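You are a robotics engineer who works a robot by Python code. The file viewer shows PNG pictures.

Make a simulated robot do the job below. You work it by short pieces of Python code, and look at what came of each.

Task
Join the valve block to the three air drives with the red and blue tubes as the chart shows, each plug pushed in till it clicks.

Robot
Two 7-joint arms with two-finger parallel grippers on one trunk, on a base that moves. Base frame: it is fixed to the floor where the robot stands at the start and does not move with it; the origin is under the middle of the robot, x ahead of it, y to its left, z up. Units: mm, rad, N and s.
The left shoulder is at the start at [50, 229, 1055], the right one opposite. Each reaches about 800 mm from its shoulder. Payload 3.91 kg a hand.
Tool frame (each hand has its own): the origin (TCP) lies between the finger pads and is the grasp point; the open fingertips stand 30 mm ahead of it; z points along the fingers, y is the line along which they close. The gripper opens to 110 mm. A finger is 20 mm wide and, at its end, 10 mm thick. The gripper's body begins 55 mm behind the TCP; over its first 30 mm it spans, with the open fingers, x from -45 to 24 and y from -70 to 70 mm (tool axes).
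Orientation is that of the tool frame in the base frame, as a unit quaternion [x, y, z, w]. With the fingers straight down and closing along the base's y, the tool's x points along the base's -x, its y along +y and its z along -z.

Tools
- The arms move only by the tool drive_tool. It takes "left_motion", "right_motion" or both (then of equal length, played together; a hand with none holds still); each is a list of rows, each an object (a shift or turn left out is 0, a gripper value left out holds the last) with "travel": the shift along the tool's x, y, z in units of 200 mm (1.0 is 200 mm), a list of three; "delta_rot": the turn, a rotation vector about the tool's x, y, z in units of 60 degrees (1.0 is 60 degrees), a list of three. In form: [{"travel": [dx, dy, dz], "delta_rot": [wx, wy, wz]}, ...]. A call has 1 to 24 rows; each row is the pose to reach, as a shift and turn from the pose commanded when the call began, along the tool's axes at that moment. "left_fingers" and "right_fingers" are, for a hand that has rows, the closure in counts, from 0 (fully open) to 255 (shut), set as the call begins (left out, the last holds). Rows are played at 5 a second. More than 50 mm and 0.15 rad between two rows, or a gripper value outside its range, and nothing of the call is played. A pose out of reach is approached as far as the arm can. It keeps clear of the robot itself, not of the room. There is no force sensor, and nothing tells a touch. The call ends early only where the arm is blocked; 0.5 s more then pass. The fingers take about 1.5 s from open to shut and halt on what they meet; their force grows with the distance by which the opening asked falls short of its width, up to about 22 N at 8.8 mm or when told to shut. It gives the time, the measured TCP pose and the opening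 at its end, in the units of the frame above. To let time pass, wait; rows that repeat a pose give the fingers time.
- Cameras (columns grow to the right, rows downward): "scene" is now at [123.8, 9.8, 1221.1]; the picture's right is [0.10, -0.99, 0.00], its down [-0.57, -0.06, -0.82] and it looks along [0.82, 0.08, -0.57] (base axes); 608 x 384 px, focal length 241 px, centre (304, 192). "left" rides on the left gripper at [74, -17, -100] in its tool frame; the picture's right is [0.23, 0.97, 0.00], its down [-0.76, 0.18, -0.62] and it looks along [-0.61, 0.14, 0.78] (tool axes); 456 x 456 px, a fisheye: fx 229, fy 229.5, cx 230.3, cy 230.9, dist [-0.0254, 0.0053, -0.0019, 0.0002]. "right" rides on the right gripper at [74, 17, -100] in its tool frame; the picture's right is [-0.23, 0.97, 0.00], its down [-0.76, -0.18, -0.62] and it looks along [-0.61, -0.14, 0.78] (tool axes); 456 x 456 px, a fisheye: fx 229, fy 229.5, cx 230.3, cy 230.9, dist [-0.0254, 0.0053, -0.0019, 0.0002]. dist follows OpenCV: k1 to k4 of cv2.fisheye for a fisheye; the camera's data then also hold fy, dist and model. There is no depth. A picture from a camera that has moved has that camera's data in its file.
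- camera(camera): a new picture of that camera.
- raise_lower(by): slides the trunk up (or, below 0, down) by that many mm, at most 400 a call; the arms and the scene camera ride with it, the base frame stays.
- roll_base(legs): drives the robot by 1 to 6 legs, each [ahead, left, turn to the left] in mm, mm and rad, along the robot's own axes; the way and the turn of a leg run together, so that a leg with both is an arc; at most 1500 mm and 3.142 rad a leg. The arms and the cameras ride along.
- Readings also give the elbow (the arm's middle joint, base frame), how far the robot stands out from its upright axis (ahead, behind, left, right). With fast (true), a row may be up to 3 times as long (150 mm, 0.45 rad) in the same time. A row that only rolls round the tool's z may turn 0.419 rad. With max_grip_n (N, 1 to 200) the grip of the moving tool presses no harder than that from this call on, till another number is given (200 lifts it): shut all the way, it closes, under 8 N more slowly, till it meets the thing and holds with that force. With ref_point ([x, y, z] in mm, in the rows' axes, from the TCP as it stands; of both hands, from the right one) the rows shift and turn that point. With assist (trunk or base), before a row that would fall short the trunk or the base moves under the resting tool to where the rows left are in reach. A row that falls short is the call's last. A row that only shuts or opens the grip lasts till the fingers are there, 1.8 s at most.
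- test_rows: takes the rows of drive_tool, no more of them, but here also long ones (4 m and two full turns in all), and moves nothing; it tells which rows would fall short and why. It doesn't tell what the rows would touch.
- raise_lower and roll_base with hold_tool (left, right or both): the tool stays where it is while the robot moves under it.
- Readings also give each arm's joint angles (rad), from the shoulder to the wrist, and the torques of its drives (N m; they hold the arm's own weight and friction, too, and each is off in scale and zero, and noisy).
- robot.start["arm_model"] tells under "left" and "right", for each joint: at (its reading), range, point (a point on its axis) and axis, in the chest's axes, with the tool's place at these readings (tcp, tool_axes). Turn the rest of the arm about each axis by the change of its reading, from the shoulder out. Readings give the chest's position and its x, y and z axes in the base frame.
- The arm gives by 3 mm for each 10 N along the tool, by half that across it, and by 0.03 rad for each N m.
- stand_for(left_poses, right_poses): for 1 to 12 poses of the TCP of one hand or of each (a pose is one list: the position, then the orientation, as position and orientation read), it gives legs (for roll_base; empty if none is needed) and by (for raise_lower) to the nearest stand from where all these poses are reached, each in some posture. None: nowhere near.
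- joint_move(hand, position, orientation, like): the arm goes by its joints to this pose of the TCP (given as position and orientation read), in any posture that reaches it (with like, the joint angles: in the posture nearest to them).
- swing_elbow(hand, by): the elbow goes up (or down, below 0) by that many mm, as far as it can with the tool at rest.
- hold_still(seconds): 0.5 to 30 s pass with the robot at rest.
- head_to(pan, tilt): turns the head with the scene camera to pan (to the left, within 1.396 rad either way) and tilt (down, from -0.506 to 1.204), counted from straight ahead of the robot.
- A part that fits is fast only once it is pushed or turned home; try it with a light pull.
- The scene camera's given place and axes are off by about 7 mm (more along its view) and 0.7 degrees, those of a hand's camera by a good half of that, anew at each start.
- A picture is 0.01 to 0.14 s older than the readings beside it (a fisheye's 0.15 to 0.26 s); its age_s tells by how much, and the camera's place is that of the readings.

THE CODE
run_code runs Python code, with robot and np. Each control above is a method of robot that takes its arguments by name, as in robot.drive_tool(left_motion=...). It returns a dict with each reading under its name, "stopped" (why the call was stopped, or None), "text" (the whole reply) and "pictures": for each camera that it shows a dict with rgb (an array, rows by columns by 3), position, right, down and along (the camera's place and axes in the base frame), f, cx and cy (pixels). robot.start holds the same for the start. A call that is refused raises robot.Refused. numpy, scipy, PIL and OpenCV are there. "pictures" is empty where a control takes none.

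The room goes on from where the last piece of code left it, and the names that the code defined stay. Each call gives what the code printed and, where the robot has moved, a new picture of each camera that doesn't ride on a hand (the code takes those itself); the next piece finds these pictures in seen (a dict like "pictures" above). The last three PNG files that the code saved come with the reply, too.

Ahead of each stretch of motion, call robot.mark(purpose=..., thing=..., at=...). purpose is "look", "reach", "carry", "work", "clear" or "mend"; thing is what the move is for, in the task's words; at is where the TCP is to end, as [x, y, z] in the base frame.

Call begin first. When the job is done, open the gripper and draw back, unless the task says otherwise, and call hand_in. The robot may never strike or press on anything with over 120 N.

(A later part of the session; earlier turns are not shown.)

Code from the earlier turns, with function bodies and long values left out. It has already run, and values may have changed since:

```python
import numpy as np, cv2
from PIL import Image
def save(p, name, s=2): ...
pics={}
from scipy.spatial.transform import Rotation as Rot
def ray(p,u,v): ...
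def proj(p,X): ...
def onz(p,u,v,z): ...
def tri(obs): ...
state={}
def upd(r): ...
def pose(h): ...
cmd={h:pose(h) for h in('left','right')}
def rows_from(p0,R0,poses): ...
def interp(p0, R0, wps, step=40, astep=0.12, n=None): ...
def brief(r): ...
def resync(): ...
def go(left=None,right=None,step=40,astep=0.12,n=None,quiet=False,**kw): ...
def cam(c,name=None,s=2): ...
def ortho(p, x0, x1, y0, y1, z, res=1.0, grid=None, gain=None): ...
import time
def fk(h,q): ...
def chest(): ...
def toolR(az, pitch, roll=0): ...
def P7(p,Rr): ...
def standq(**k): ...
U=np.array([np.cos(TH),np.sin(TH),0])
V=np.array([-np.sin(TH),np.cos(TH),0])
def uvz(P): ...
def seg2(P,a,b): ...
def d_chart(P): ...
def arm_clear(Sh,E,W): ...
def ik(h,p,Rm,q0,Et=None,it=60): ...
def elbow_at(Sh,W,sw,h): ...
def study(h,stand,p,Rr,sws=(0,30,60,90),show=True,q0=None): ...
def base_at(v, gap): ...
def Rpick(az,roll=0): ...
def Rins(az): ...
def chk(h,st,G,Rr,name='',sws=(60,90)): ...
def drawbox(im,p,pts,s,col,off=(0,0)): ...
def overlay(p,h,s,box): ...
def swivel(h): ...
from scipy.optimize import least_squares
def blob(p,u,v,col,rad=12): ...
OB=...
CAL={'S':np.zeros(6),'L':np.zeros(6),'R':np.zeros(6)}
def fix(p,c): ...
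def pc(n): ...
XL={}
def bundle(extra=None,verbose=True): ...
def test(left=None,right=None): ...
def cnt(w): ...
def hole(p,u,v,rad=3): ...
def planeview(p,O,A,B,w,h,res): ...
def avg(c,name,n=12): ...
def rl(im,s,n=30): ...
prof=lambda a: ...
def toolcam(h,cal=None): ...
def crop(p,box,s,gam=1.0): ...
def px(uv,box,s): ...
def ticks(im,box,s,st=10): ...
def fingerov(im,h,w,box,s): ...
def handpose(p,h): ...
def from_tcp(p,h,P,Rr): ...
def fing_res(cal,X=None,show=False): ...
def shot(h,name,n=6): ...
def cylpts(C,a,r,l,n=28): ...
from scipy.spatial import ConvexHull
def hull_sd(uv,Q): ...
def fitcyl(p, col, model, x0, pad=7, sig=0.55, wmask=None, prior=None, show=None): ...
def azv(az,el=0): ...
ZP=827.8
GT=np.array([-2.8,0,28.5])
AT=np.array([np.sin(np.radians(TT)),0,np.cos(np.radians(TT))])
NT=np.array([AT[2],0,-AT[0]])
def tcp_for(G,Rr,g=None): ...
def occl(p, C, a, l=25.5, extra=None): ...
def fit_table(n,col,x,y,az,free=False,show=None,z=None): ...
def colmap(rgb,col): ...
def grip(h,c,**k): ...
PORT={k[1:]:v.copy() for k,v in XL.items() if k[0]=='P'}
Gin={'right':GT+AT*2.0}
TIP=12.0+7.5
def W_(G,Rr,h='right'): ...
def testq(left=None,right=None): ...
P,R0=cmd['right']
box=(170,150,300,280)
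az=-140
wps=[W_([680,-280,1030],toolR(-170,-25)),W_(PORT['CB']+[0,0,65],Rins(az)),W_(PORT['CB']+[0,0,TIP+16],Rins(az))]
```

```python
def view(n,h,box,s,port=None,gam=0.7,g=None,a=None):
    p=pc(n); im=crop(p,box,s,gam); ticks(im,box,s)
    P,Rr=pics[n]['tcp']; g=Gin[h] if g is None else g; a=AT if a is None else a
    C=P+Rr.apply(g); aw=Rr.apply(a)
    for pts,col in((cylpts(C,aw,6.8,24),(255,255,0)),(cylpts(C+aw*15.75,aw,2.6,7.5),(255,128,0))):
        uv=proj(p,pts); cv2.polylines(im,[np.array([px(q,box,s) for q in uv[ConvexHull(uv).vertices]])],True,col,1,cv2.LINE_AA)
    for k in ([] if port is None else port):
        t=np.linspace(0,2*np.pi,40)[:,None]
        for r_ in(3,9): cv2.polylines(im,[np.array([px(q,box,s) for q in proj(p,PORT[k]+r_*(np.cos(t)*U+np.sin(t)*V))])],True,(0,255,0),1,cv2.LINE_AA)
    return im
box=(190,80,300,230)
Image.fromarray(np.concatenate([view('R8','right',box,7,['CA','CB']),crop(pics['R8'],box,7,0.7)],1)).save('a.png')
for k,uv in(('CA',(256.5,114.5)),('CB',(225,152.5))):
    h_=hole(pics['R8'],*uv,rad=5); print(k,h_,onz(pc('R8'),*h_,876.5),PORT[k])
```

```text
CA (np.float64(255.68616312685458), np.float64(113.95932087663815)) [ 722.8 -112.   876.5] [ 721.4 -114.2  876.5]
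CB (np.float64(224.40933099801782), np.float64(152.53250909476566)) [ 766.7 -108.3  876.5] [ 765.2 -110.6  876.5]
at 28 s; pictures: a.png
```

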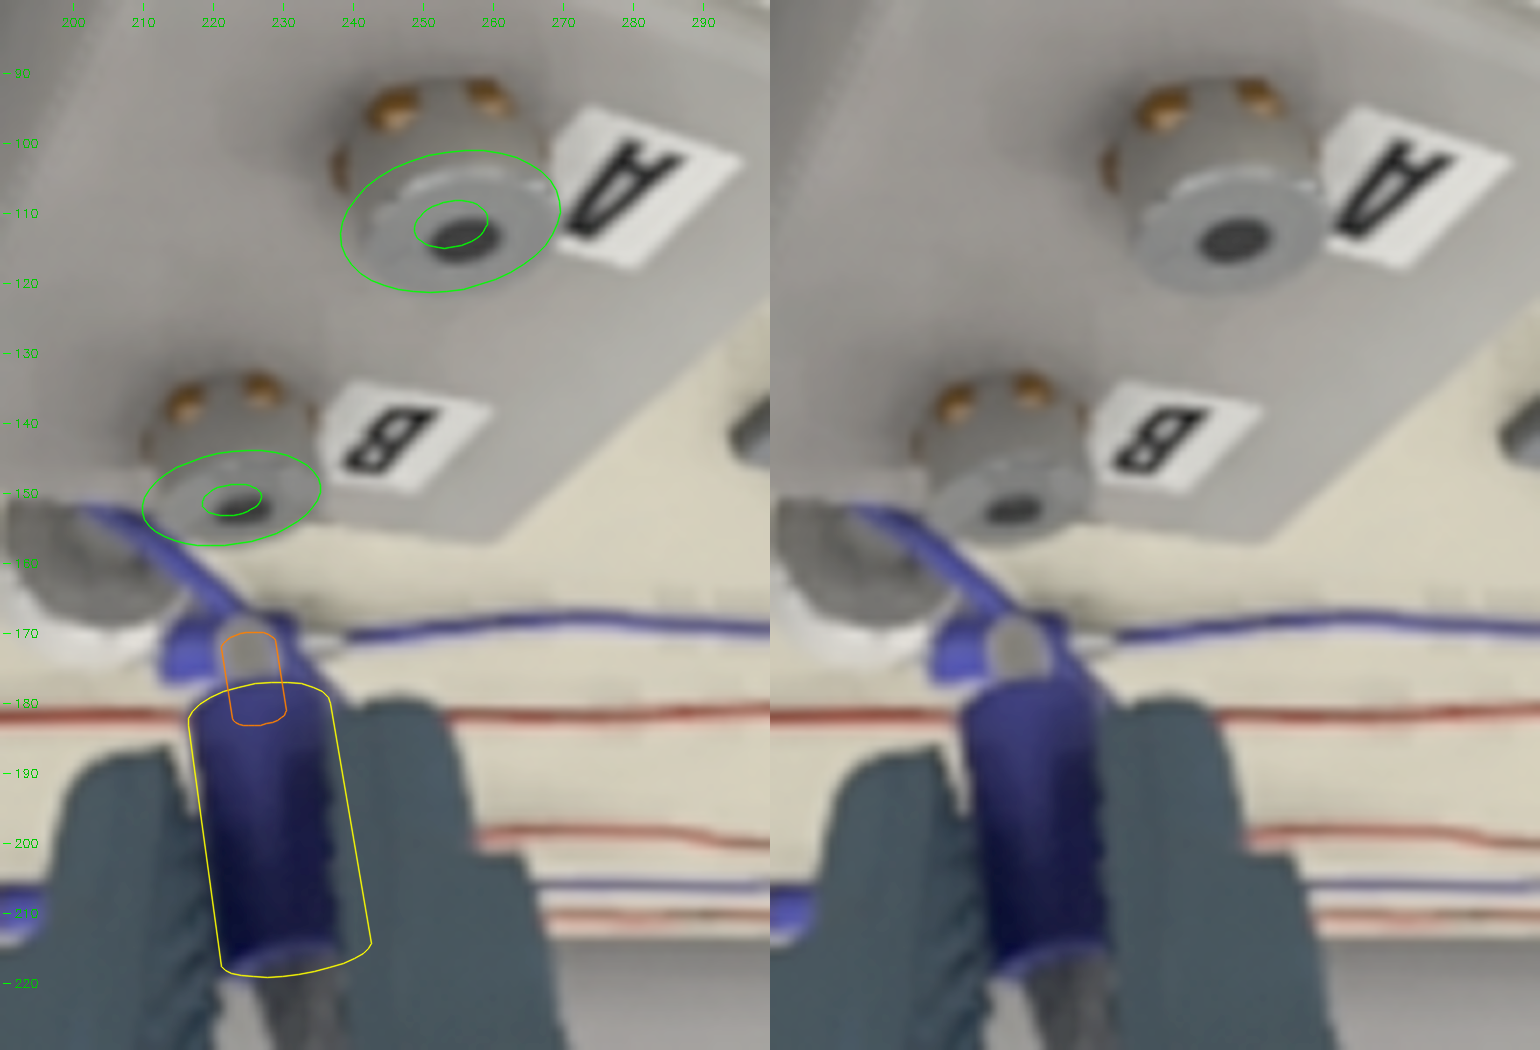

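```python
OB['PCA']={'R2':hole(pics['R2'],222,185.5,2),'S2':hole(pics['S2'],383,286.5,2),'S3':hole(pics['S3'],383,287,2),'R8':hole(pics['R8'],255.7,114,6)}
OB['PCB']={'R2':hole(pics['R2'],225,199.5,2),'S2':hole(pics['S2'],380,272.5,2),'L3':hole(pics['L3'],13,126,2),'R8':hole(pics['R8'],224.4,152.5,5)}
def autoobs(n,keys,tol=2.0):
    p=pc(n)
    for k in keys:
        X=XL[k]; uv=proj(p,X); d=np.linalg.norm(X-p['position'])
        if not(12<uv[0]<p['rgb'].shape[1]-12 and 12<uv[1]<p['rgb'].shape[0]-12): continue
        try: o=hole(pics[n],*uv,rad=int(np.clip(round(750/d),1,6))) if k[0]=='P' else blob(pics[n],*uv,k[0],rad=int(max(12,5000/d)))
        except Exception as e: print(k,'fail'); continue
        e=np.array(o)-uv; ok=np.linalg.norm(e)<tol; print(n,k,uv.round(1),e.round(1),'' if ok else 'REJ')
        if ok: OB[k][n]=o
autoobs('R8',['PTA','PTB','r1R','r3R','r3L','r2L','b2L'],3)
XL['PCA']=PORT['CA'].copy(); XL['PCB']=PORT['CB'].copy()
autoobs('S5',['PCA','PCB','PTA','PTB','r1R','r3R','r3L','r2L','b2R','r2R','b1R'],1.5)
POSE_SD=np.array([.6,.6,.6,2.0,2.0,2.0])
import inspect
def bundle(verbose=False):
    names=[k for k in OB if len(OB[k])>=2]
    X0=np.array([XL[k] if k in XL else tri([(pc(n),*uv) for n,uv in OB[k].items()])[0] for k in names])
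    byp={}
    for i,k in enumerate(names):
        for n,uv in OB[k].items(): byp.setdefault(n,[]).append((i,uv))
    pn=list(byp); sc=np.array([1,1,1,.001,.001,.001])
    ip=[i for i,k in enumerate(names) if k[0]=='P']; ib=[i for i,k in enumerate(names) if k[0] in 'rb']
    pairs=[(names.index(k),names.index(k[:2]+'B')) for k in names if k[0]=='P' and k[2]=='A']
    def res(x,split=False):
        cal={c:x[6*i:6*i+6]*sc for i,c in enumerate('SLR')}
        X=x[18:18+3*len(names)].reshape(-1,3); dp=x[18+3*len(names):].reshape(-1,6); out=[]; per={}
        for j,n in enumerate(pn):
            idx=[i for i,_ in byp[n]]; uv=np.array([u for _,u in byp[n]])
            e=proj(fix(pics[n],cal[n[0]]+dp[j]*sc),X[idx])-uv; per[n]=e; out.append(e.ravel()/0.25)
        out+= [x[:6]/np.array([4,4,6,8,8,8]),x[6:18]/np.tile([2.5,2.5,3.5,5,5,5],2),(dp/POSE_SD).ravel(),(X[ib,2]-X[ib,2].mean())/0.2,(X[ip,2]-X[ip,2].mean())/0.1]
        D=np.array([X[b]-X[a] for a,b in pairs]); out.append((D-D.mean(0)).ravel()/0.1); out.append(fing_res(cal))
        return per if split else np.concatenate(out)
    x0=np.concatenate([np.concatenate([CAL[c]/sc for c in 'SLR']),X0.ravel(),np.concatenate([DP.get(n,np.zeros(6)) for n in pn])])
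    s=least_squares(res,x0,loss='soft_l1',f_scale=2.0,max_nfev=15)
    for i,c in enumerate('SLR'): CAL[c]=s.x[6*i:6*i+6]*sc; print(c,s.x[6*i:6*i+6],end='; ')
    for i,k in enumerate(names):
        XL[k]=s.x[18+3*i:21+3*i]
        if k[0]=='P': PORT[k[1:]]=XL[k].copy()
        if verbose: print(k,XL[k],end='; ')
    DP.update(dict(zip(pn,s.x[18+3*len(names):].reshape(-1,6))))
    per=res(s.x,True); print('\n',{n:round(float(np.sqrt((e**2).mean())),2) for n,e in per.items()})
    for n,e in per.items():
        for (i,_),ee in zip(byp[n],e):
            if np.linalg.norm(ee)>1.0: print('  outlier',n,names[i],ee)
DP={}
t0=time.time(); bundle(True); print(time.time()-t0)
def pca(n): return fix(pics[n],CAL[n[0]]+DP.get(n,np.zeros(6))*np.array([1,1,1,.001,.001,.001]))
def to_tool(n,h,X):
    p=pca(n); tc=toolcam(h); d=np.asarray(X)-p['position']
    return tc['position']+(d@p['right'])*tc['right']+(d@p['down'])*tc['down']+(d@p['along'])*tc['along']
def anl(v): return np.array([v@AT,v@NT,v[1]])
print('DP',DP['R8']); pt=to_tool('R8','right',PORT['CB']); print('port in tool a,n,y',anl(pt),'plug',anl(Gin['right']))
print('spacing',np.linalg.norm(PORT['CB']-PORT['CA']))
```

```text
R8 PTA [387.6 160.5] [-1.3  0.7] 
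R8 PTB [358.1 176. ] [-1.7  0.1] 
R8 r1R [138.4 188.1] [ 1.1 -0.2] 
R8 r3R [ 85.1 216.9] [0.8 0. ] 
R8 r3L [323.4 213.2] [-0.5 -0.6] 
R8 r2L [388.1 207.2] [-0.7 -0.3] 
R8 b2L [368.9 210.3] [-0.6 -0.9] 
S5 PCA [315.6 159.3] [-0.1  0.4] 
S5 PCB [311.7 148. ] [-0.2  0.3] 
S5 PTA [255.3 170.6] [0.2 0. ] 
S5 PTB [253.2 158.5] [0.3 0.1] 
S5 r1R [311.4 119.1] [-0.2  0.5] 
S5 r3R [328.2  94. ] [-0.1  0.5] 
S5 r3L [163.3 118.1] [0.5 0.6] 
S5 r2L [ 63.4 151.4] [0.5 0.6] 
S5 b2R [274.3 106. ] [-0.1  0.5] 
S5 r2R [254.  118.9] [-0.1  0.6] 
S5 b1R [285.1 134.7] [0.1 0.4] 
S [  3.5  -4.9   8.2 -14.    3.7 -15.6]; L [-2.4 -2.9 -3.7  1.4  2.5 -0.1]; R [ 0.   0.4  1.8 -3.6  6.7 -2.6]; b1R [878.6 -42.1 828.9]; r1R [ 940.2 -140.7  828.9]; r2R [969.   56.2 829. ]; b2R [1026.9  -19.5  828.9]; r3R [1067.2 -227.3  828.9]; r3L [1016.6  364.8  828.9]; r2L [904.8 647.2 829. ]; b1L [828.5 544.8 828.9]; r1L [805.3 437.8 828.9]; b2L [956.3 570.1 828.9]; bfL [407.6 330.1 828.9]; bfR [ 458.9 -263.7  828.9]; P3A [693.9 200.6 877.4]; P2A [689.1 255.3 877.4]; P1A [684.3 310.  877.4]; P3B [737.7 204.2 877.4]; P2B [732.9 258.9 877.4]; P1B [728.1 313.6 877.4]; PTA [706.6  56.3 877.4]; PTB [750.4  59.9 877.4]; PLA [670.1 474.2 877.4]; PLB [713.9 477.8 877.4]; PCA [ 721.2 -112.9  877.4]; PCB [ 765.  -109.3  877.4]; 
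 {'L2': 0.1, 'S2': 0.1, 'R2': 0.14, 'S1': 0.1, 'S0': 0.06, 'R1': 0.11, 'L1': 0.17, 'L3': 0.09, 'L4': 0.09, 'S5': 0.09, 'R8': 0.17, 'R0': 0.14, 'L0': 0.05, 'R3': 0.01, 'L5': 0.05, 'S3': 0.03}
17.87740135192871
DP [-0.2  0.1 -1.1 -1.9  2.   1.1]
port in tool a,n,y [ 57.6 -21.4   1.6] plug [ 22.  -20.5   0. ]
spacing 44.00431457397711
at 28 s; pictures: none, as the robot has not moved
```

```python
def tool_on_n(h,u,v,n):
    o,d=ray(toolcam(h),u,v); X=o+d*(n-o@NT)/(d@NT); return anl(X)
box=(205,155,255,250)
ims=[]
for n in('R6','R7','R8'):
    im=crop(pics[n],box,10,0.6); ticks(im,box,10,5); ims.append(im)
Image.fromarray(np.concatenate(ims,1)).save('a.png')
for n0 in(-17.5,-20.5):
    print(n0,[tool_on_n('right',*uv,n0).round(2).tolist() for uv in((225.3,171.8),(227,181),(231.5,216.5),(234.5,233))])
```

```text
-17.5 [[39.95, -17.5, 0.53], [33.05, -17.5, 0.7], [8.79, -17.5, 0.07], [-1.81, -17.5, 0.35]]
-20.5 [[41.46, -20.5, 0.17], [34.41, -20.5, 0.34], [9.62, -20.5, -0.31], [-1.21, -20.5, -0.01]]
at 28 s; pictures: a.png
```

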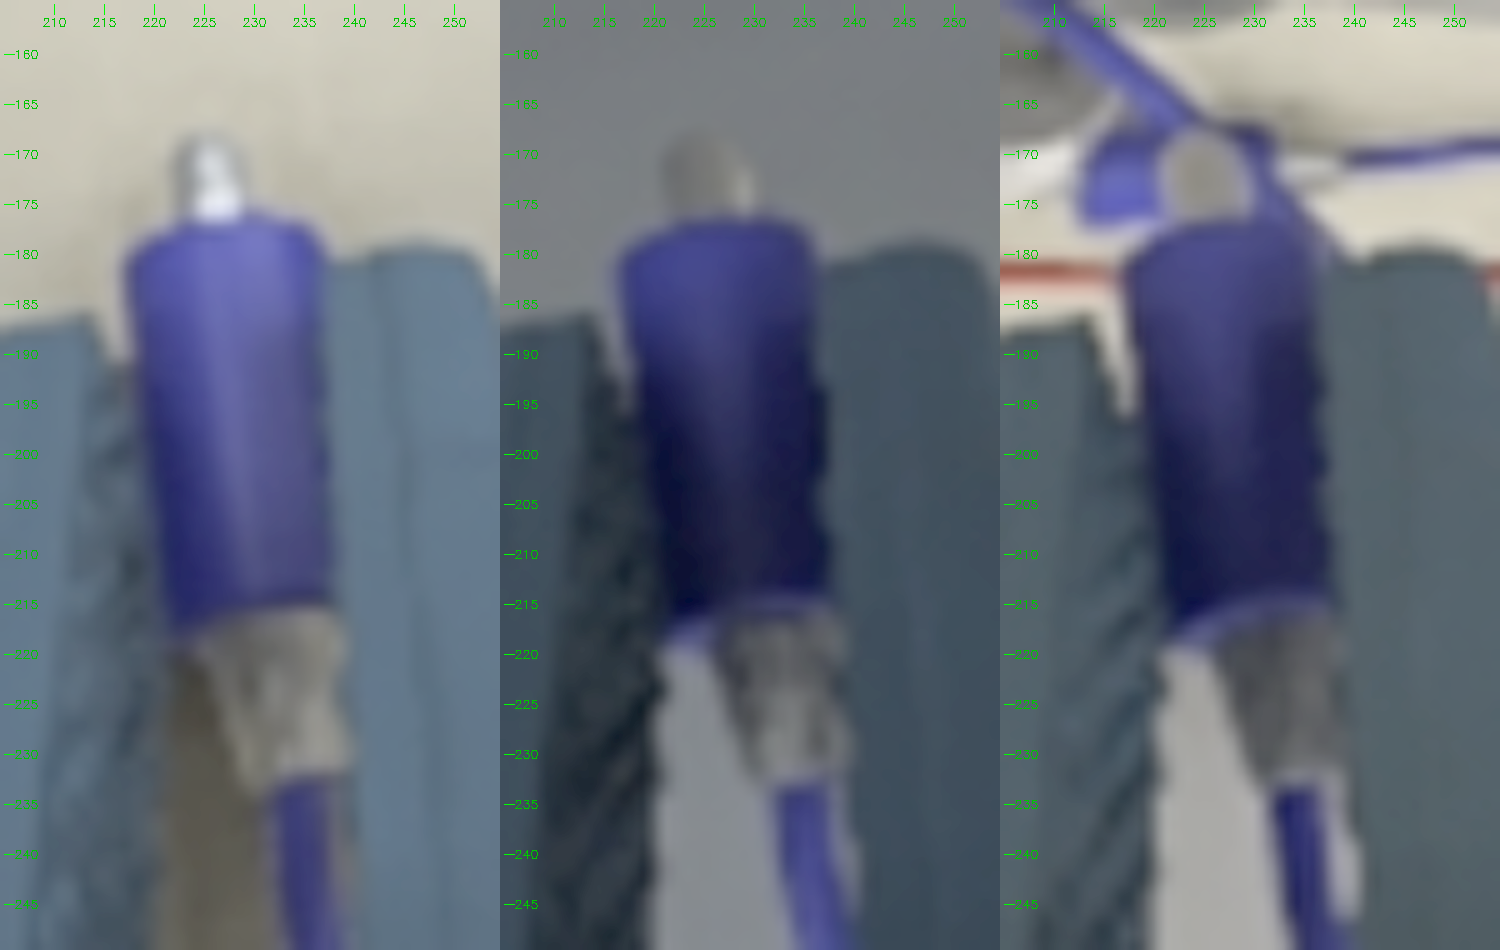

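```python
YT=np.array([0,1.,0])
def nudge(h,a=0,n=0,y=0,rows=1,rot=None,about=None,**kw):
    d=a*AT+n*NT+y*YT; p0,R0=cmd[h]; m0=pose(h)
    R1=R0 if rot is None else R0*Rot.from_rotvec(np.radians(rot))
    p1=p0+R0.apply(d)
    if rot is not None and about is not None: p1=p1+R0.apply(about)-R1.apply(about)
    r=go(**{h:[(p1,R1)]},n=rows,quiet=True,**kw)
    print(h,'asked a,n,y',[a,n,y],'moved',anl(R0.inv().apply(pose(h)[0]-m0[0])),'lag',anl(R0.inv().apply(p1-pose(h)[0])),'w',r[h+'_width'],'tq',r[h+'_joint torques'])
    return r
resync()
robot.mark(purpose="work",thing="blue plug into CLAMP B",at=(pose('right')[0]-[0,0,24]).tolist())
r=nudge('right',13.6,-2.4,1.4,rows=2)
shot('right','R9')
box=(195,135,265,205)
Image.fromarray(crop(pics['R9'],box,14,0.7)).save('a.png')
```

```text
right asked a,n,y [13.6, -2.4, 1.4] moved [13.1 -2.1  1.3] lag [ 0.5 -0.3  0.1] w 12.8 tq [13.08, -0.34, 6.36, 0.62, -0.24, -0.49, -0.03]
at 29 s; pictures: scene, a.png
```

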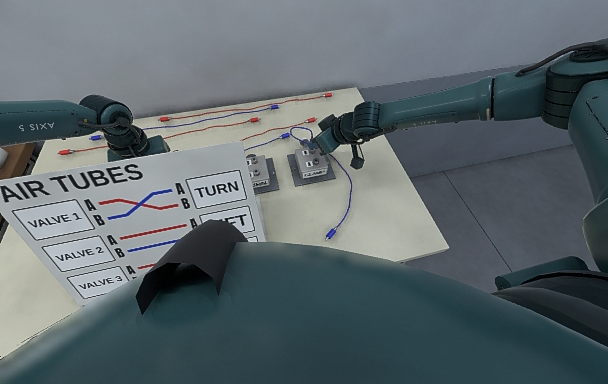

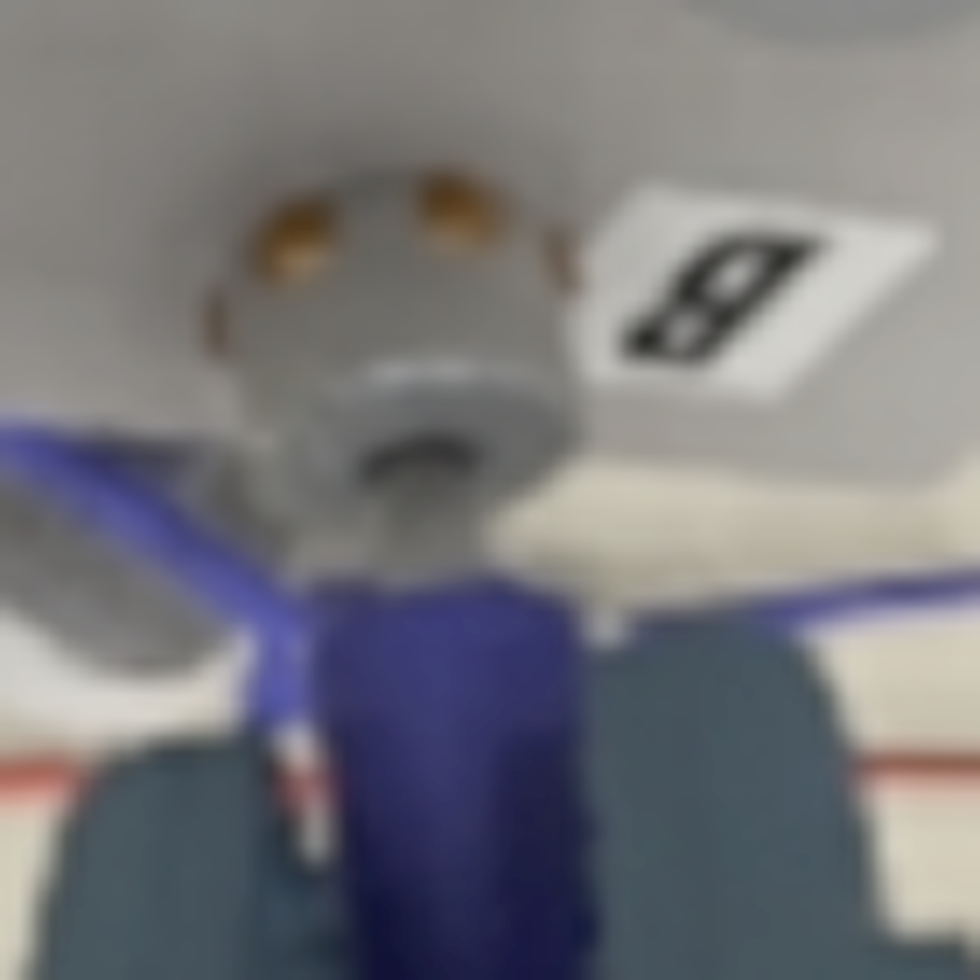

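```python
r=nudge('right',7,0,0,rows=2)
shot('right','R10')
box=(195,135,265,245)
Image.fromarray(np.concatenate([crop(pics[n],box,9,0.7) for n in('R9','R10')],1)).save('a.png')
```

```text
right asked a,n,y [7, 0, 0] moved [ 3.   0.7 -0.6] lag [ 4.5 -0.9  0.8] w 12.9 tq [11.39, 0.14, 5.05, 0.01, -0.23, -0.28, -0.09]
at 30 s; pictures: scene, a.png
```

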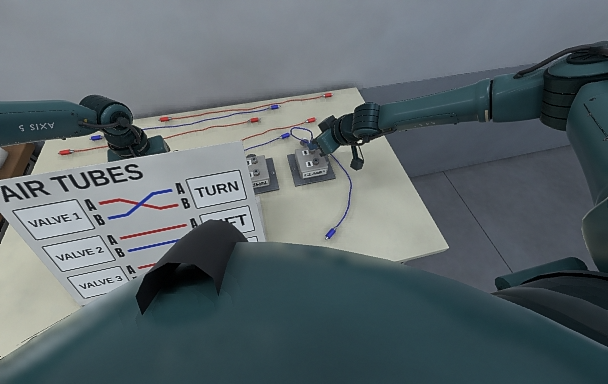

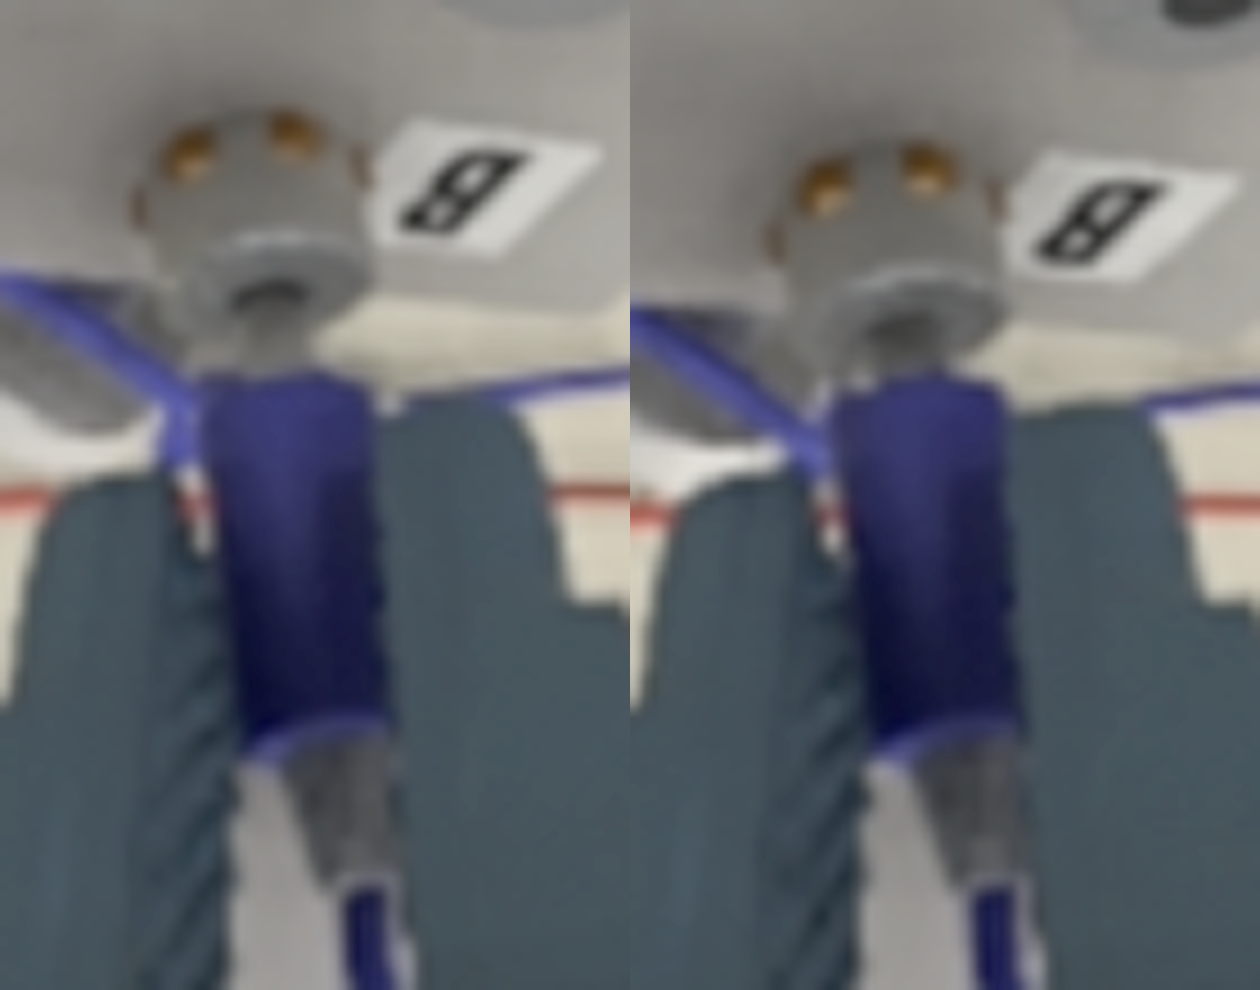

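```python
r=nudge('right',5,0,0,rows=2)
shot('right','R11')
Image.fromarray(np.concatenate([crop(pics[n],box,9,0.7) for n in('R10','R11')],1)).save('a.png')
```

```text
right asked a,n,y [5, 0, 0] moved [ 1.5  0.2 -0. ] lag [ 8.  -1.1  0.8] w 12.9 tq [9.75, -0.38, 4.08, -0.45, -0.19, -0.14, -0.04]
at 31 s; pictures: scene, a.png
```

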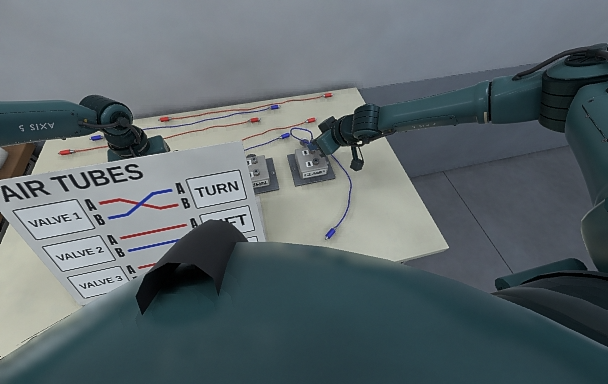

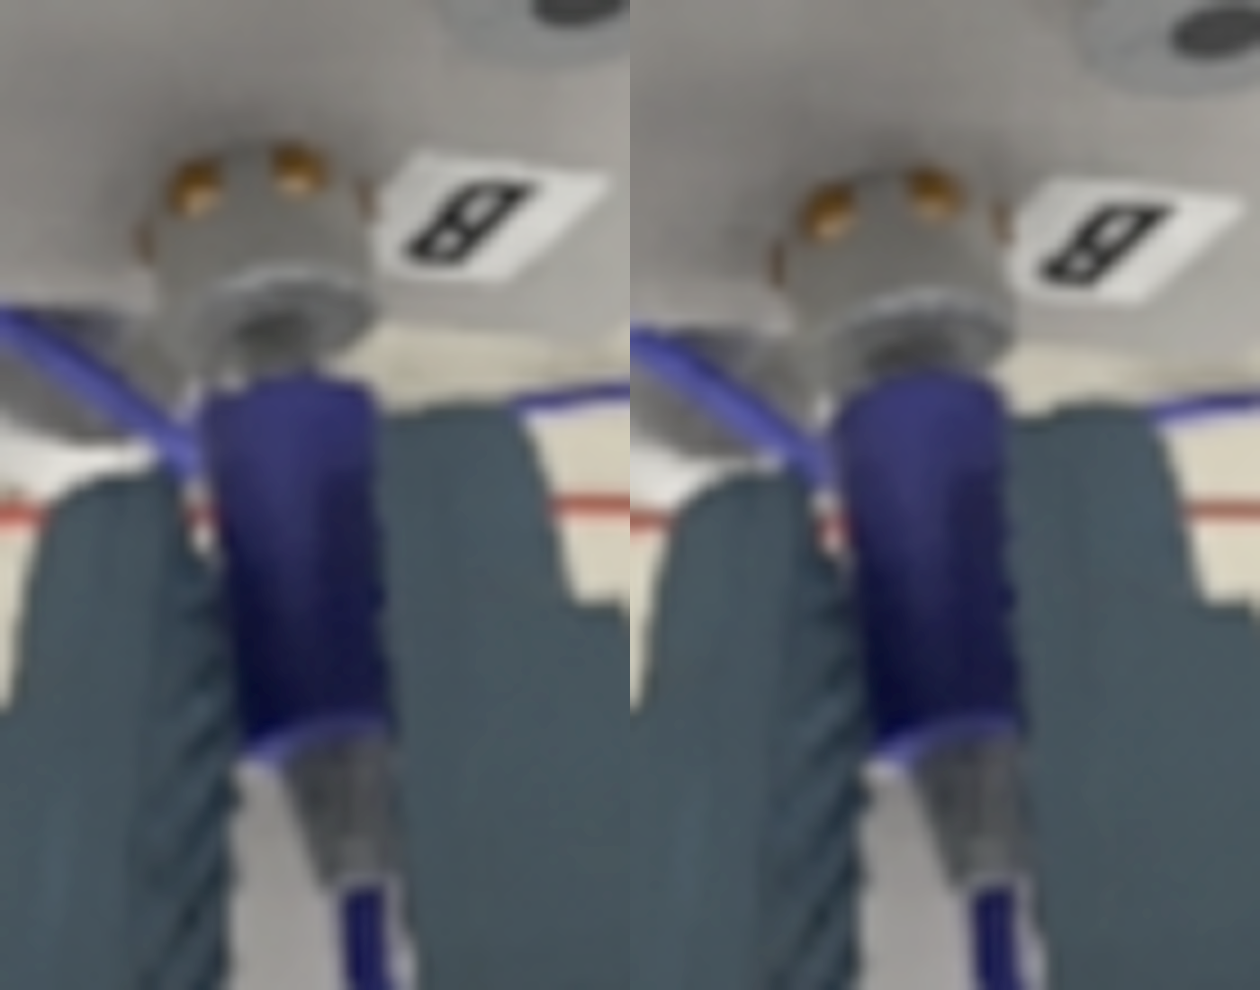

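```python
r=nudge('right',6,0,0,rows=2)
shot('right','R12')
Image.fromarray(np.concatenate([crop(pics[n],box,9,0.7) for n in('R11','R12')],1)).save('a.png')
```

```text
right asked a,n,y [6, 0, 0] moved [5.  0.2 0.6] lag [ 9.  -1.2  0.2] w 12.9 tq [8.58, -1.44, 3.43, -0.09, -0.09, -0.02, -0.03]
at 32 s; pictures: scene, a.png
```

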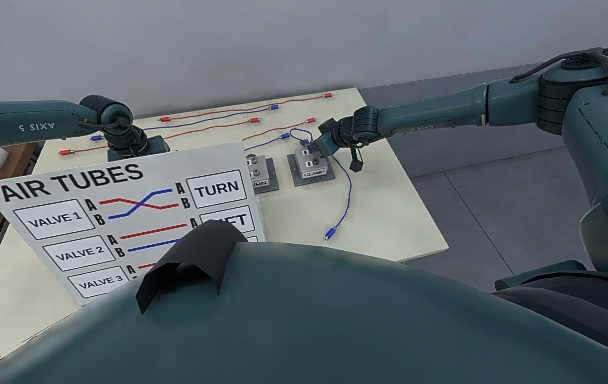

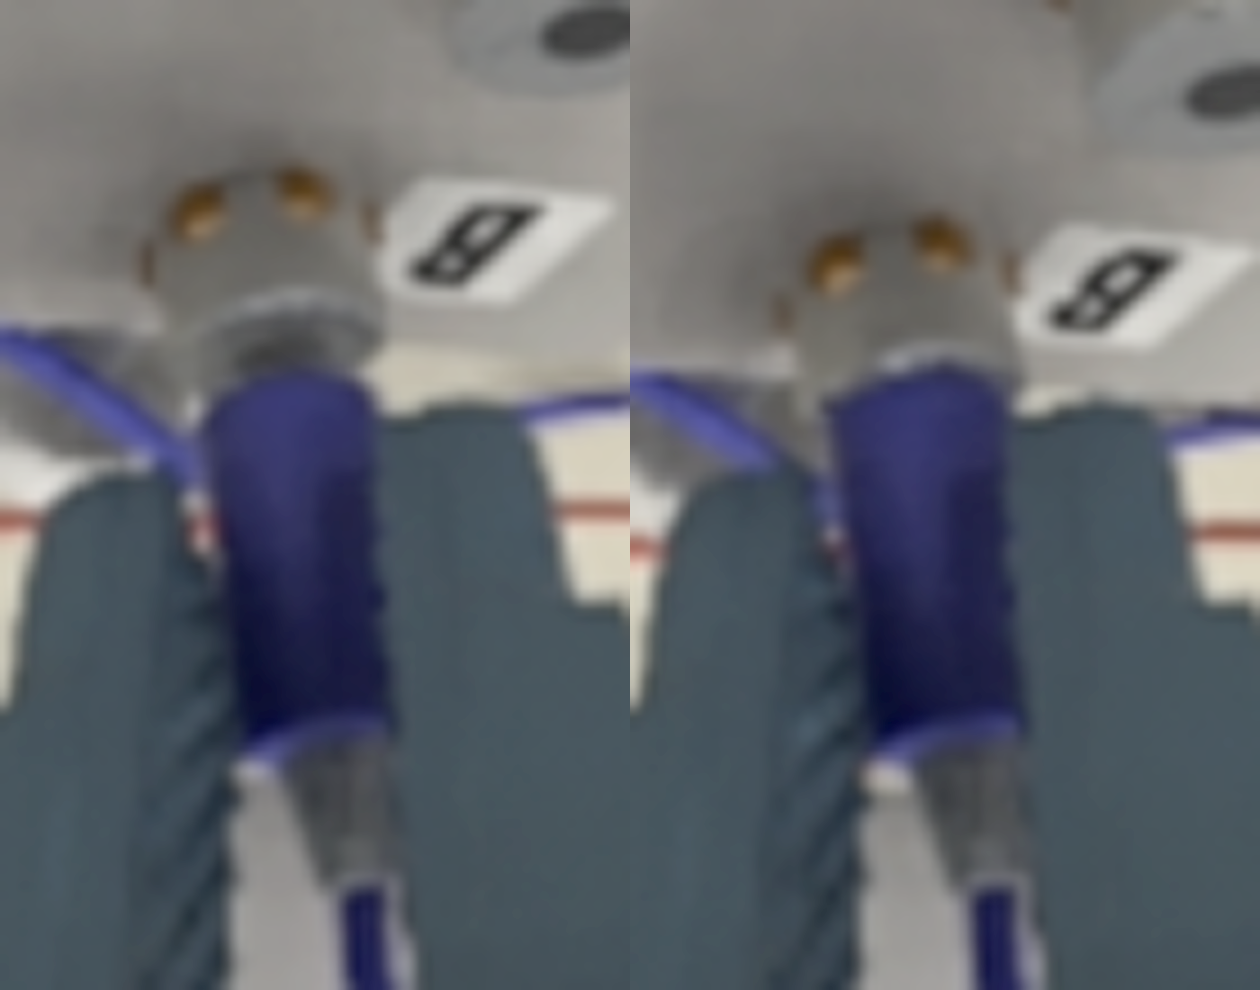

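```python
r=nudge('right',3,0,0,rows=1)
shot('right','R13')
r=nudge('right',-17,0,0,rows=3)
shot('right','R14')
Image.fromarray(np.concatenate([crop(pics[n],box,7,0.7) for n in('R12','R13','R14')],1)).save('a.png')
```

```text
right asked a,n,y [3, 0, 0] moved [ 0.1  0.  -0. ] lag [11.9 -1.2  0.2] w 12.9 tq [7.34, -1.83, 2.59, -0.48, -0.05, 0.22, -0.05]
right asked a,n,y [-17, 0, 0] moved [-4.3 -1.9 -0.6] lag [-0.8  0.6  0.8] w 12.9 tq [18.72, -0.37, 9.5, 0.7, -0.48, -1.59, -0.14]
at 33 s; pictures: scene, a.png
```

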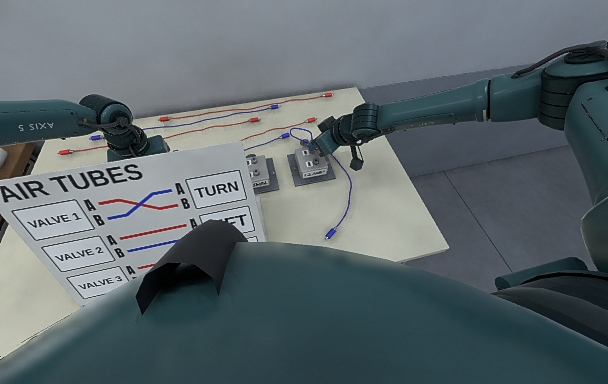

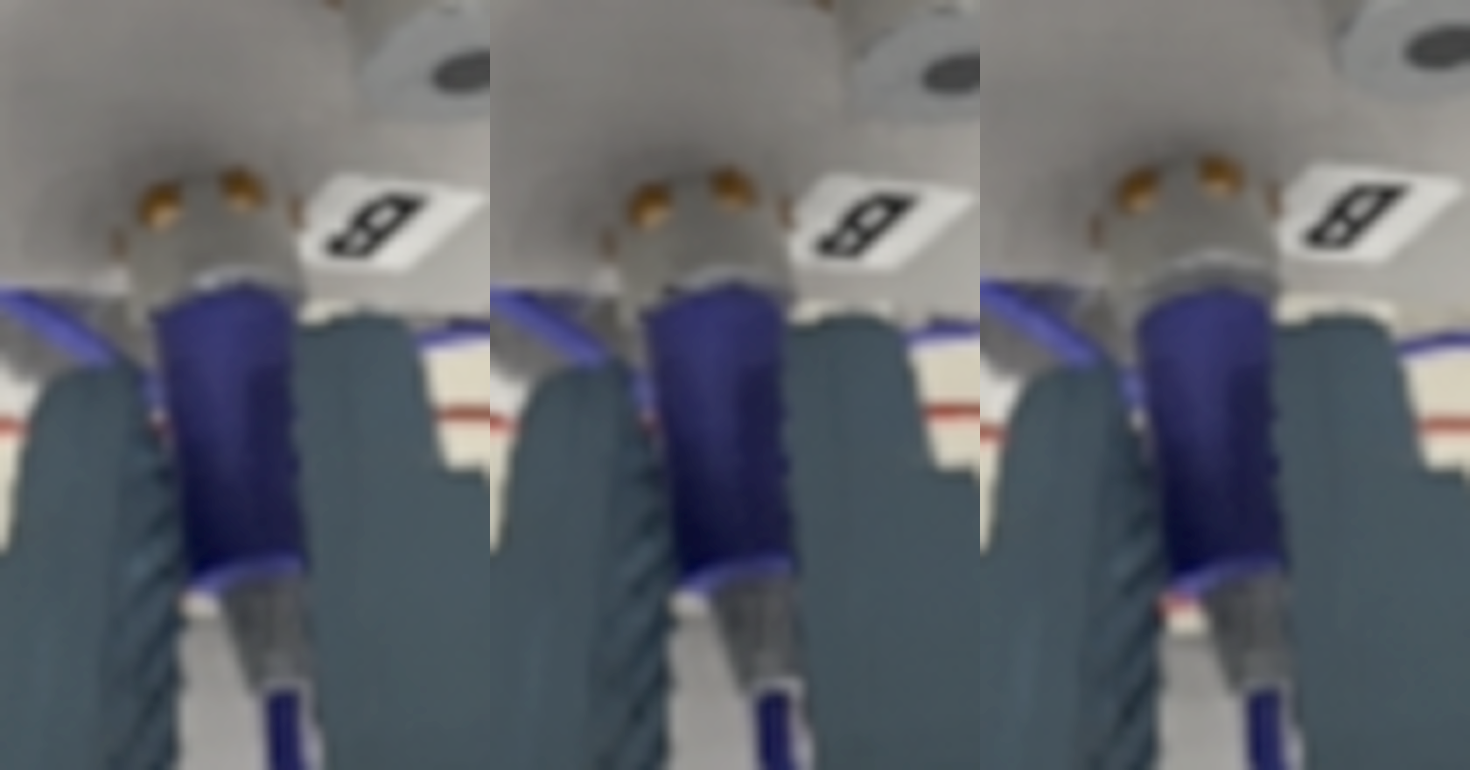

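```python
r=nudge('right',8,0,0,rows=2)
shot('right','R15')
Image.fromarray(np.concatenate([crop(pics[n],box,7,0.7) for n in('R13','R14','R15')],1)).save('a.png')
```

```text
right asked a,n,y [8, 0, 0] moved [-0.2  0.1  0.1] lag [7.4 0.5 0.7] w 12.9 tq [13.62, -0.88, 7.08, 0.11, -0.46, -1.05, -0.03]
at 34 s; pictures: scene, a.png
```

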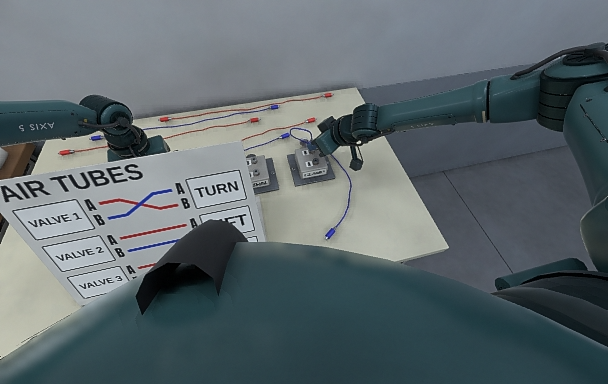

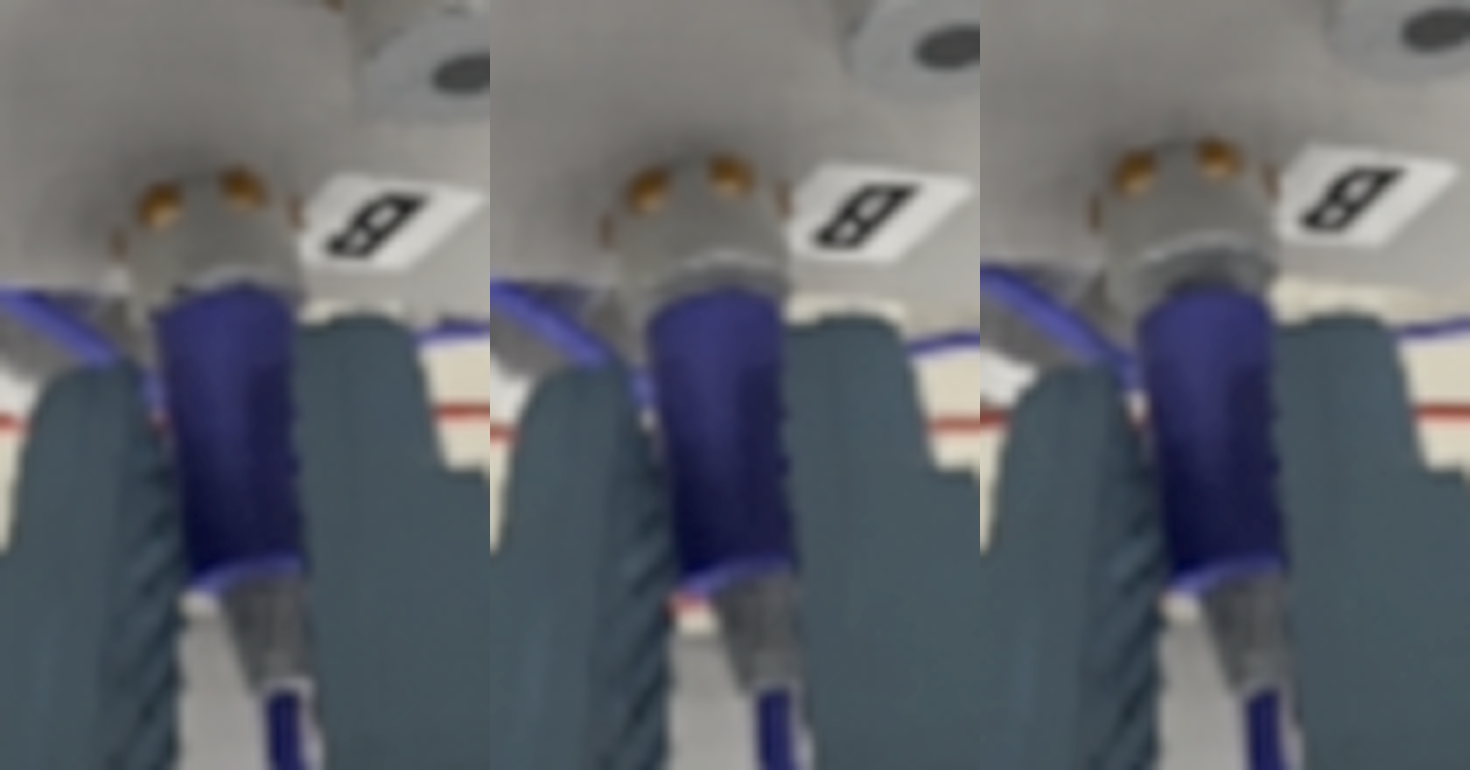

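```python
print(r['text'])
r=nudge('right',27,0,0,rows=4)
shot('right','R16')
print(r['text'])
Image.fromarray(np.concatenate([crop(pics[n],box,7,0.7) for n in('R13','R15','R16')],1)).save('a.png')
```

```text
time: 33.8
left_position: [694.6, 289.9, 917.3]
left_orientation: [-0.138, 0.99, -0.001, 0.001]
left_width: 110.1
left_joint angles: [1.569, 0.56, -2.176, 1.274, -1.372, 0.991, -2.29]
left_joint torques: [14.06, -0.53, 4.59, -1.76, 0.04, -0.08, -0.05]
left_elbow: [472.5, 412.2, 1265.0]
right_position: [752.1, -121.6, 916.0]
right_orientation: [-0.32, 0.883, 0.117, 0.322]
right_width: 12.9
right_joint angles: [1.386, 0.749, -2.026, 1.559, -2.243, 0.353, -2.438]
right_joint torques: [13.62, -0.88, 7.08, 0.11, -0.46, -1.05, -0.03]
right_elbow: [501.9, -396.0, 1232.0]
right joints allow a turn about the tool's z of: [6.283, -1.396]
trunk travel left (down, up): [-499.0, 4.0]
robot x, y, heading: [181.1, 7.9, 0.079]
stands out: [587.0, 295.0, 454.0, 500.0]
chest position: [181.6, 8.2, 1278.9]
chest axes: [[0.9967, 0.081, 0.0011], [-0.081, 0.9967, 0.0003], [-0.0011, -0.0004, 1.0]]
head pan, tilt: [-0.248, 0.998]
right asked a,n,y [27, 0, 0] moved [ 8.2 -1.8  0.4] lag [26.2  2.3  0.3] w 13.3 tq [-0.14, -1.7, -3.36, -1.54, 0.4, 1.64, -0.13]
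time: 35.0
left_position: [694.4, 291.2, 917.7]
left_orientation: [-0.139, 0.99, 0.0, 0.003]
left_width: 110.1
left_joint angles: [1.566, 0.559, -2.176, 1.269, -1.372, 0.99, -2.29]
left_joint torques: [14.53, -0.26, 4.79, -1.64, 0.05, -0.01, 0.0]
left_elbow: [471.9, 412.2, 1267.8]
right_position: [753.2, -120.1, 907.8]
right_orientation: [-0.32, 0.876, 0.124, 0.34]
right_width: 13.3
right_joint angles: [1.323, 0.745, -1.981, 1.522, -2.318, 0.316, -2.412]
right_joint torques: [-0.14, -1.7, -3.36, -1.54, 0.4, 1.64, -0.13]
right_elbow: [498.4, -393.7, 1212.3]
right joints allow a turn about the tool's z of: [6.283, -1.396]
trunk travel left (down, up): [-499.0, 4.0]
robot x, y, heading: [181.2, 7.9, 0.081]
stands out: [589.0, 295.0, 454.0, 497.0]
chest position: [178.0, 7.1, 1278.9]
chest axes: [[0.9967, 0.0811, 0.0043], [-0.0811, 0.9967, -0.0003], [-0.0043, 0.0, 1.0]]
head pan, tilt: [-0.248, 0.998]
at 35 s; pictures: scene, a.png
```

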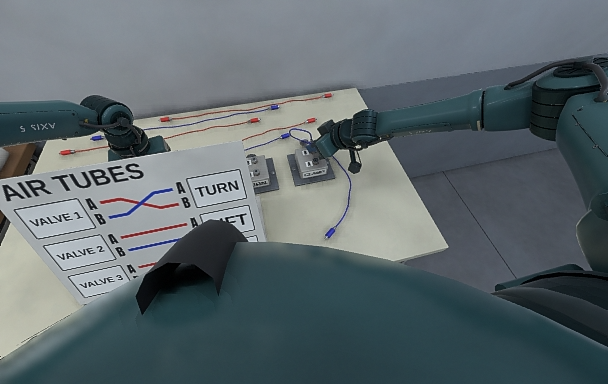

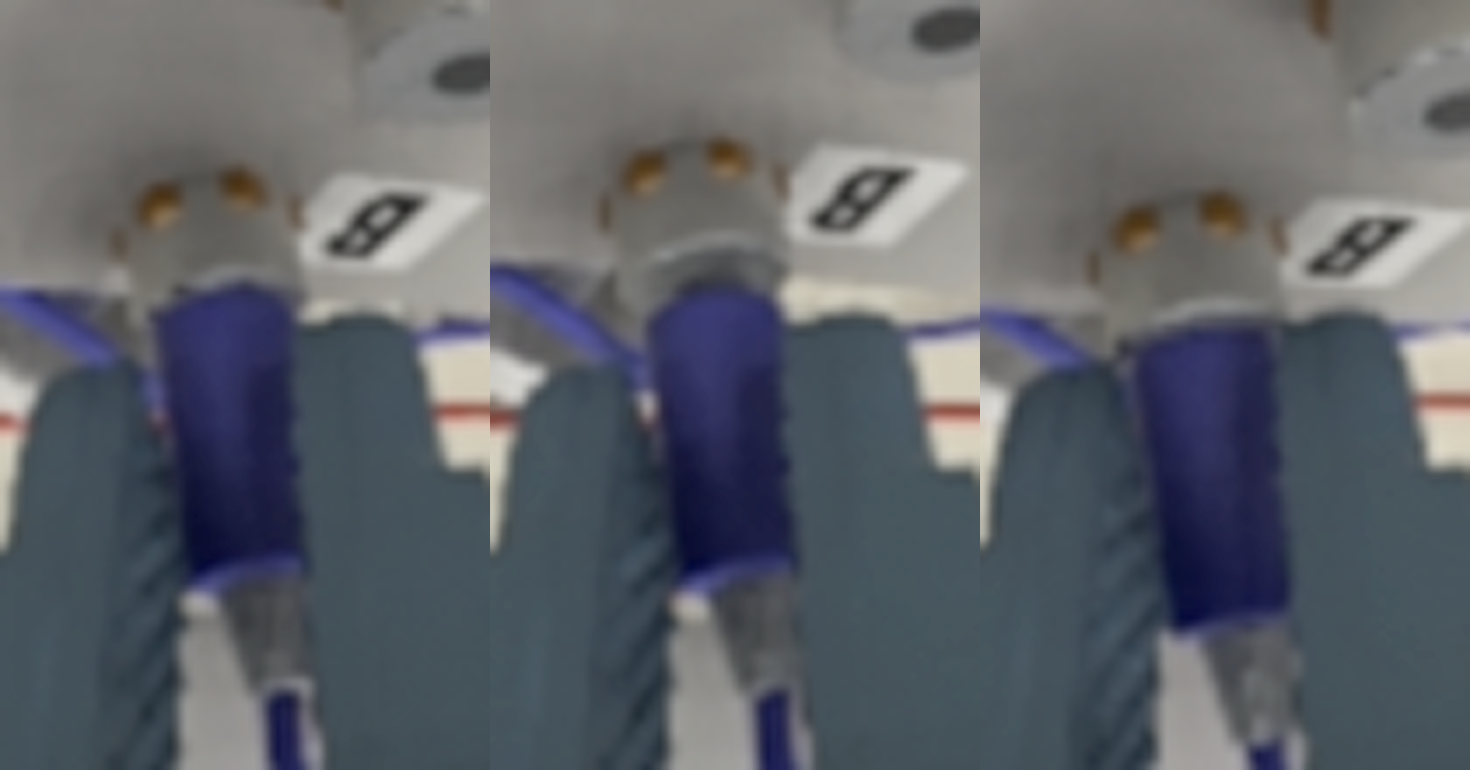

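```python
r=nudge('right',-3,0,0,rows=2)
shot('right','R17')
Image.fromarray(np.concatenate([crop(pics[n],box,7,0.7) for n in('R13','R16','R17')],1)).save('a.png')
print(r['right_position'],r['right_orientation'],r['chest position'])
```

```text
right asked a,n,y [-3, 0, 0] moved [0. 0. 0.] lag [23.2  2.3  0.3] w 13.2 tq [1.86, -1.12, -2.38, -0.44, 0.28, 1.68, -0.04]
[753.2, -120.1, 907.8] [-0.32, 0.875, 0.124, 0.34] [178.4, 8.3, 1279.1]
at 36 s; pictures: scene, a.png
```

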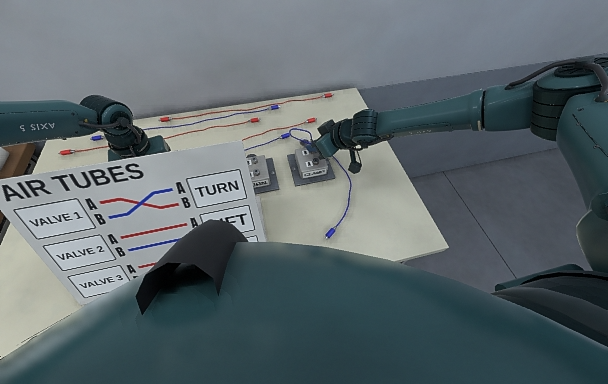

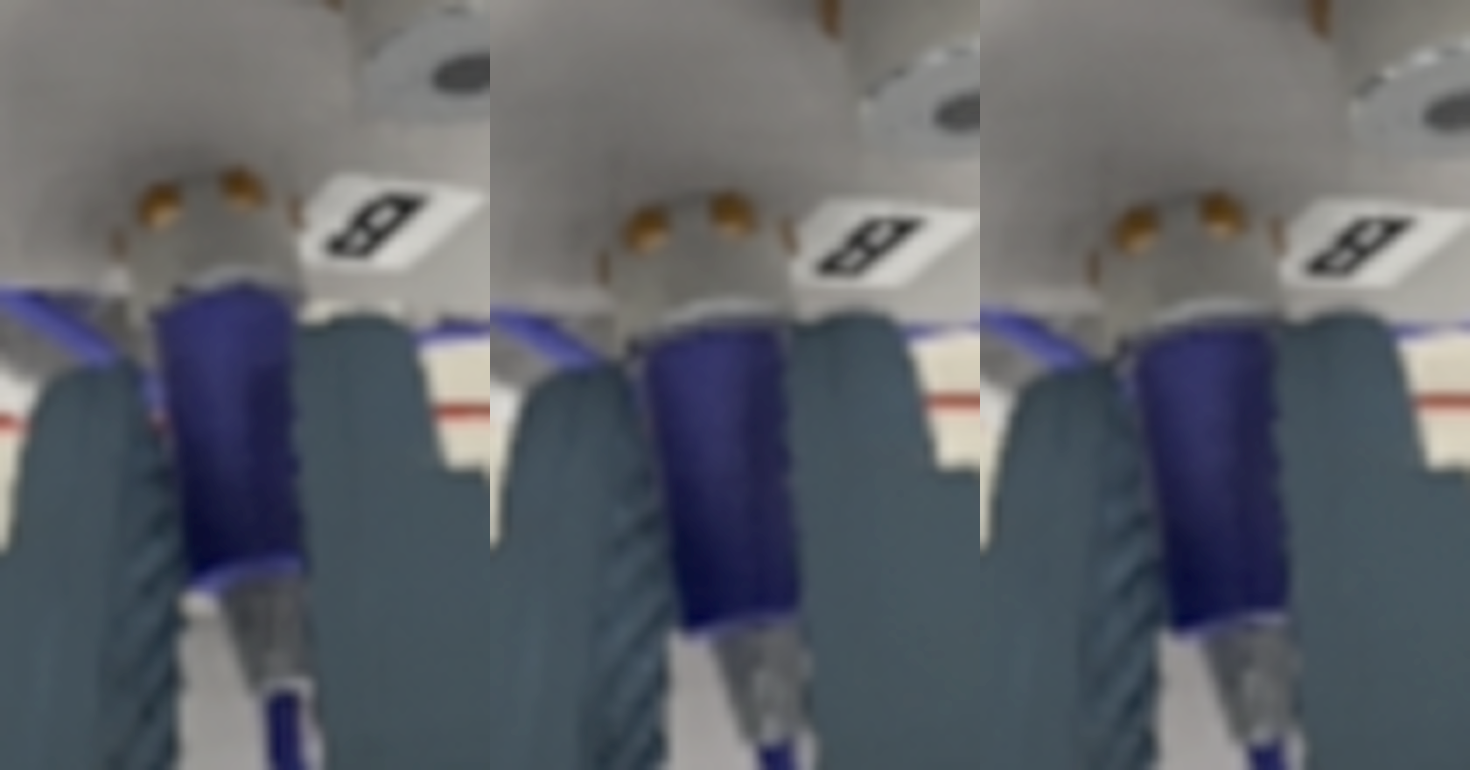

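```python
def force(h,t0,t1=None):
    q=state[h+'_joint angles']; pp,RR,pts,axs=fk(h,q); g=pp+RR@Gin.get(h,GT)
    J=np.cross(axs,g-pts); dt=np.array(state[h+'_joint torques'] if t1 is None else t1)-np.array(t0)
    w=np.array([1,1,1,1.5,4,4,4.]); F=np.linalg.lstsq(J*w[:,None],dt*w,rcond=None)[0]
    return anl(RR.T@F)
t0=[13.08,-0.34,6.36,0.62,-0.24,-0.49,-0.03]
for t in ([11.39,0.14,5.05,0.01,-0.23,-0.28,-0.09],[9.75,-0.38,4.08,-0.45,-0.19,-0.14,-0.04],[8.58,-1.44,3.43,-0.09,-0.09,-0.02,-0.03],[7.34,-1.83,2.59,-0.48,-0.05,0.22,-0.05],[18.72,-0.37,9.5,0.7,-0.48,-1.59,-0.14],[13.62,-0.88,7.08,0.11,-0.46,-1.05,-0.03],[-0.14,-1.7,-3.36,-1.54,0.4,1.64,-0.13],None): print(force('right',t0,t))
r=nudge('right',-13,0,0,rows=3)
print(force('right',t0)); print(r['right_position'],r['right_orientation'],r['chest position'])
shot('right','R18')
Image.fromarray(np.concatenate([crop(pics[n],box,7,0.7) for n in('R13','R17','R18')],1)).save('a.png')
```

```text
[ 0. -0. -0.]
[ 0. -0. -0.]
[ 0. -0.  0.]
[ 0. -0. -0.]
[-0. -0. -0.]
[ 0. -0. -0.]
[ 0. -0. -0.]
[ 0. -0. -0.]
right asked a,n,y [-13, 0, 0] moved [-0.4 -0.5 -0. ] lag [10.6  2.8  0.3] w 13.1 tq [10.83, -0.63, 3.57, 0.32, -0.01, 0.15, -0.11]
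[ 0. -0. -0.]
[753.6, -119.8, 908.2] [-0.32, 0.879, 0.122, 0.331] [181.0, 7.9, 1277.8]
at 37 s; pictures: scene, a.png
```

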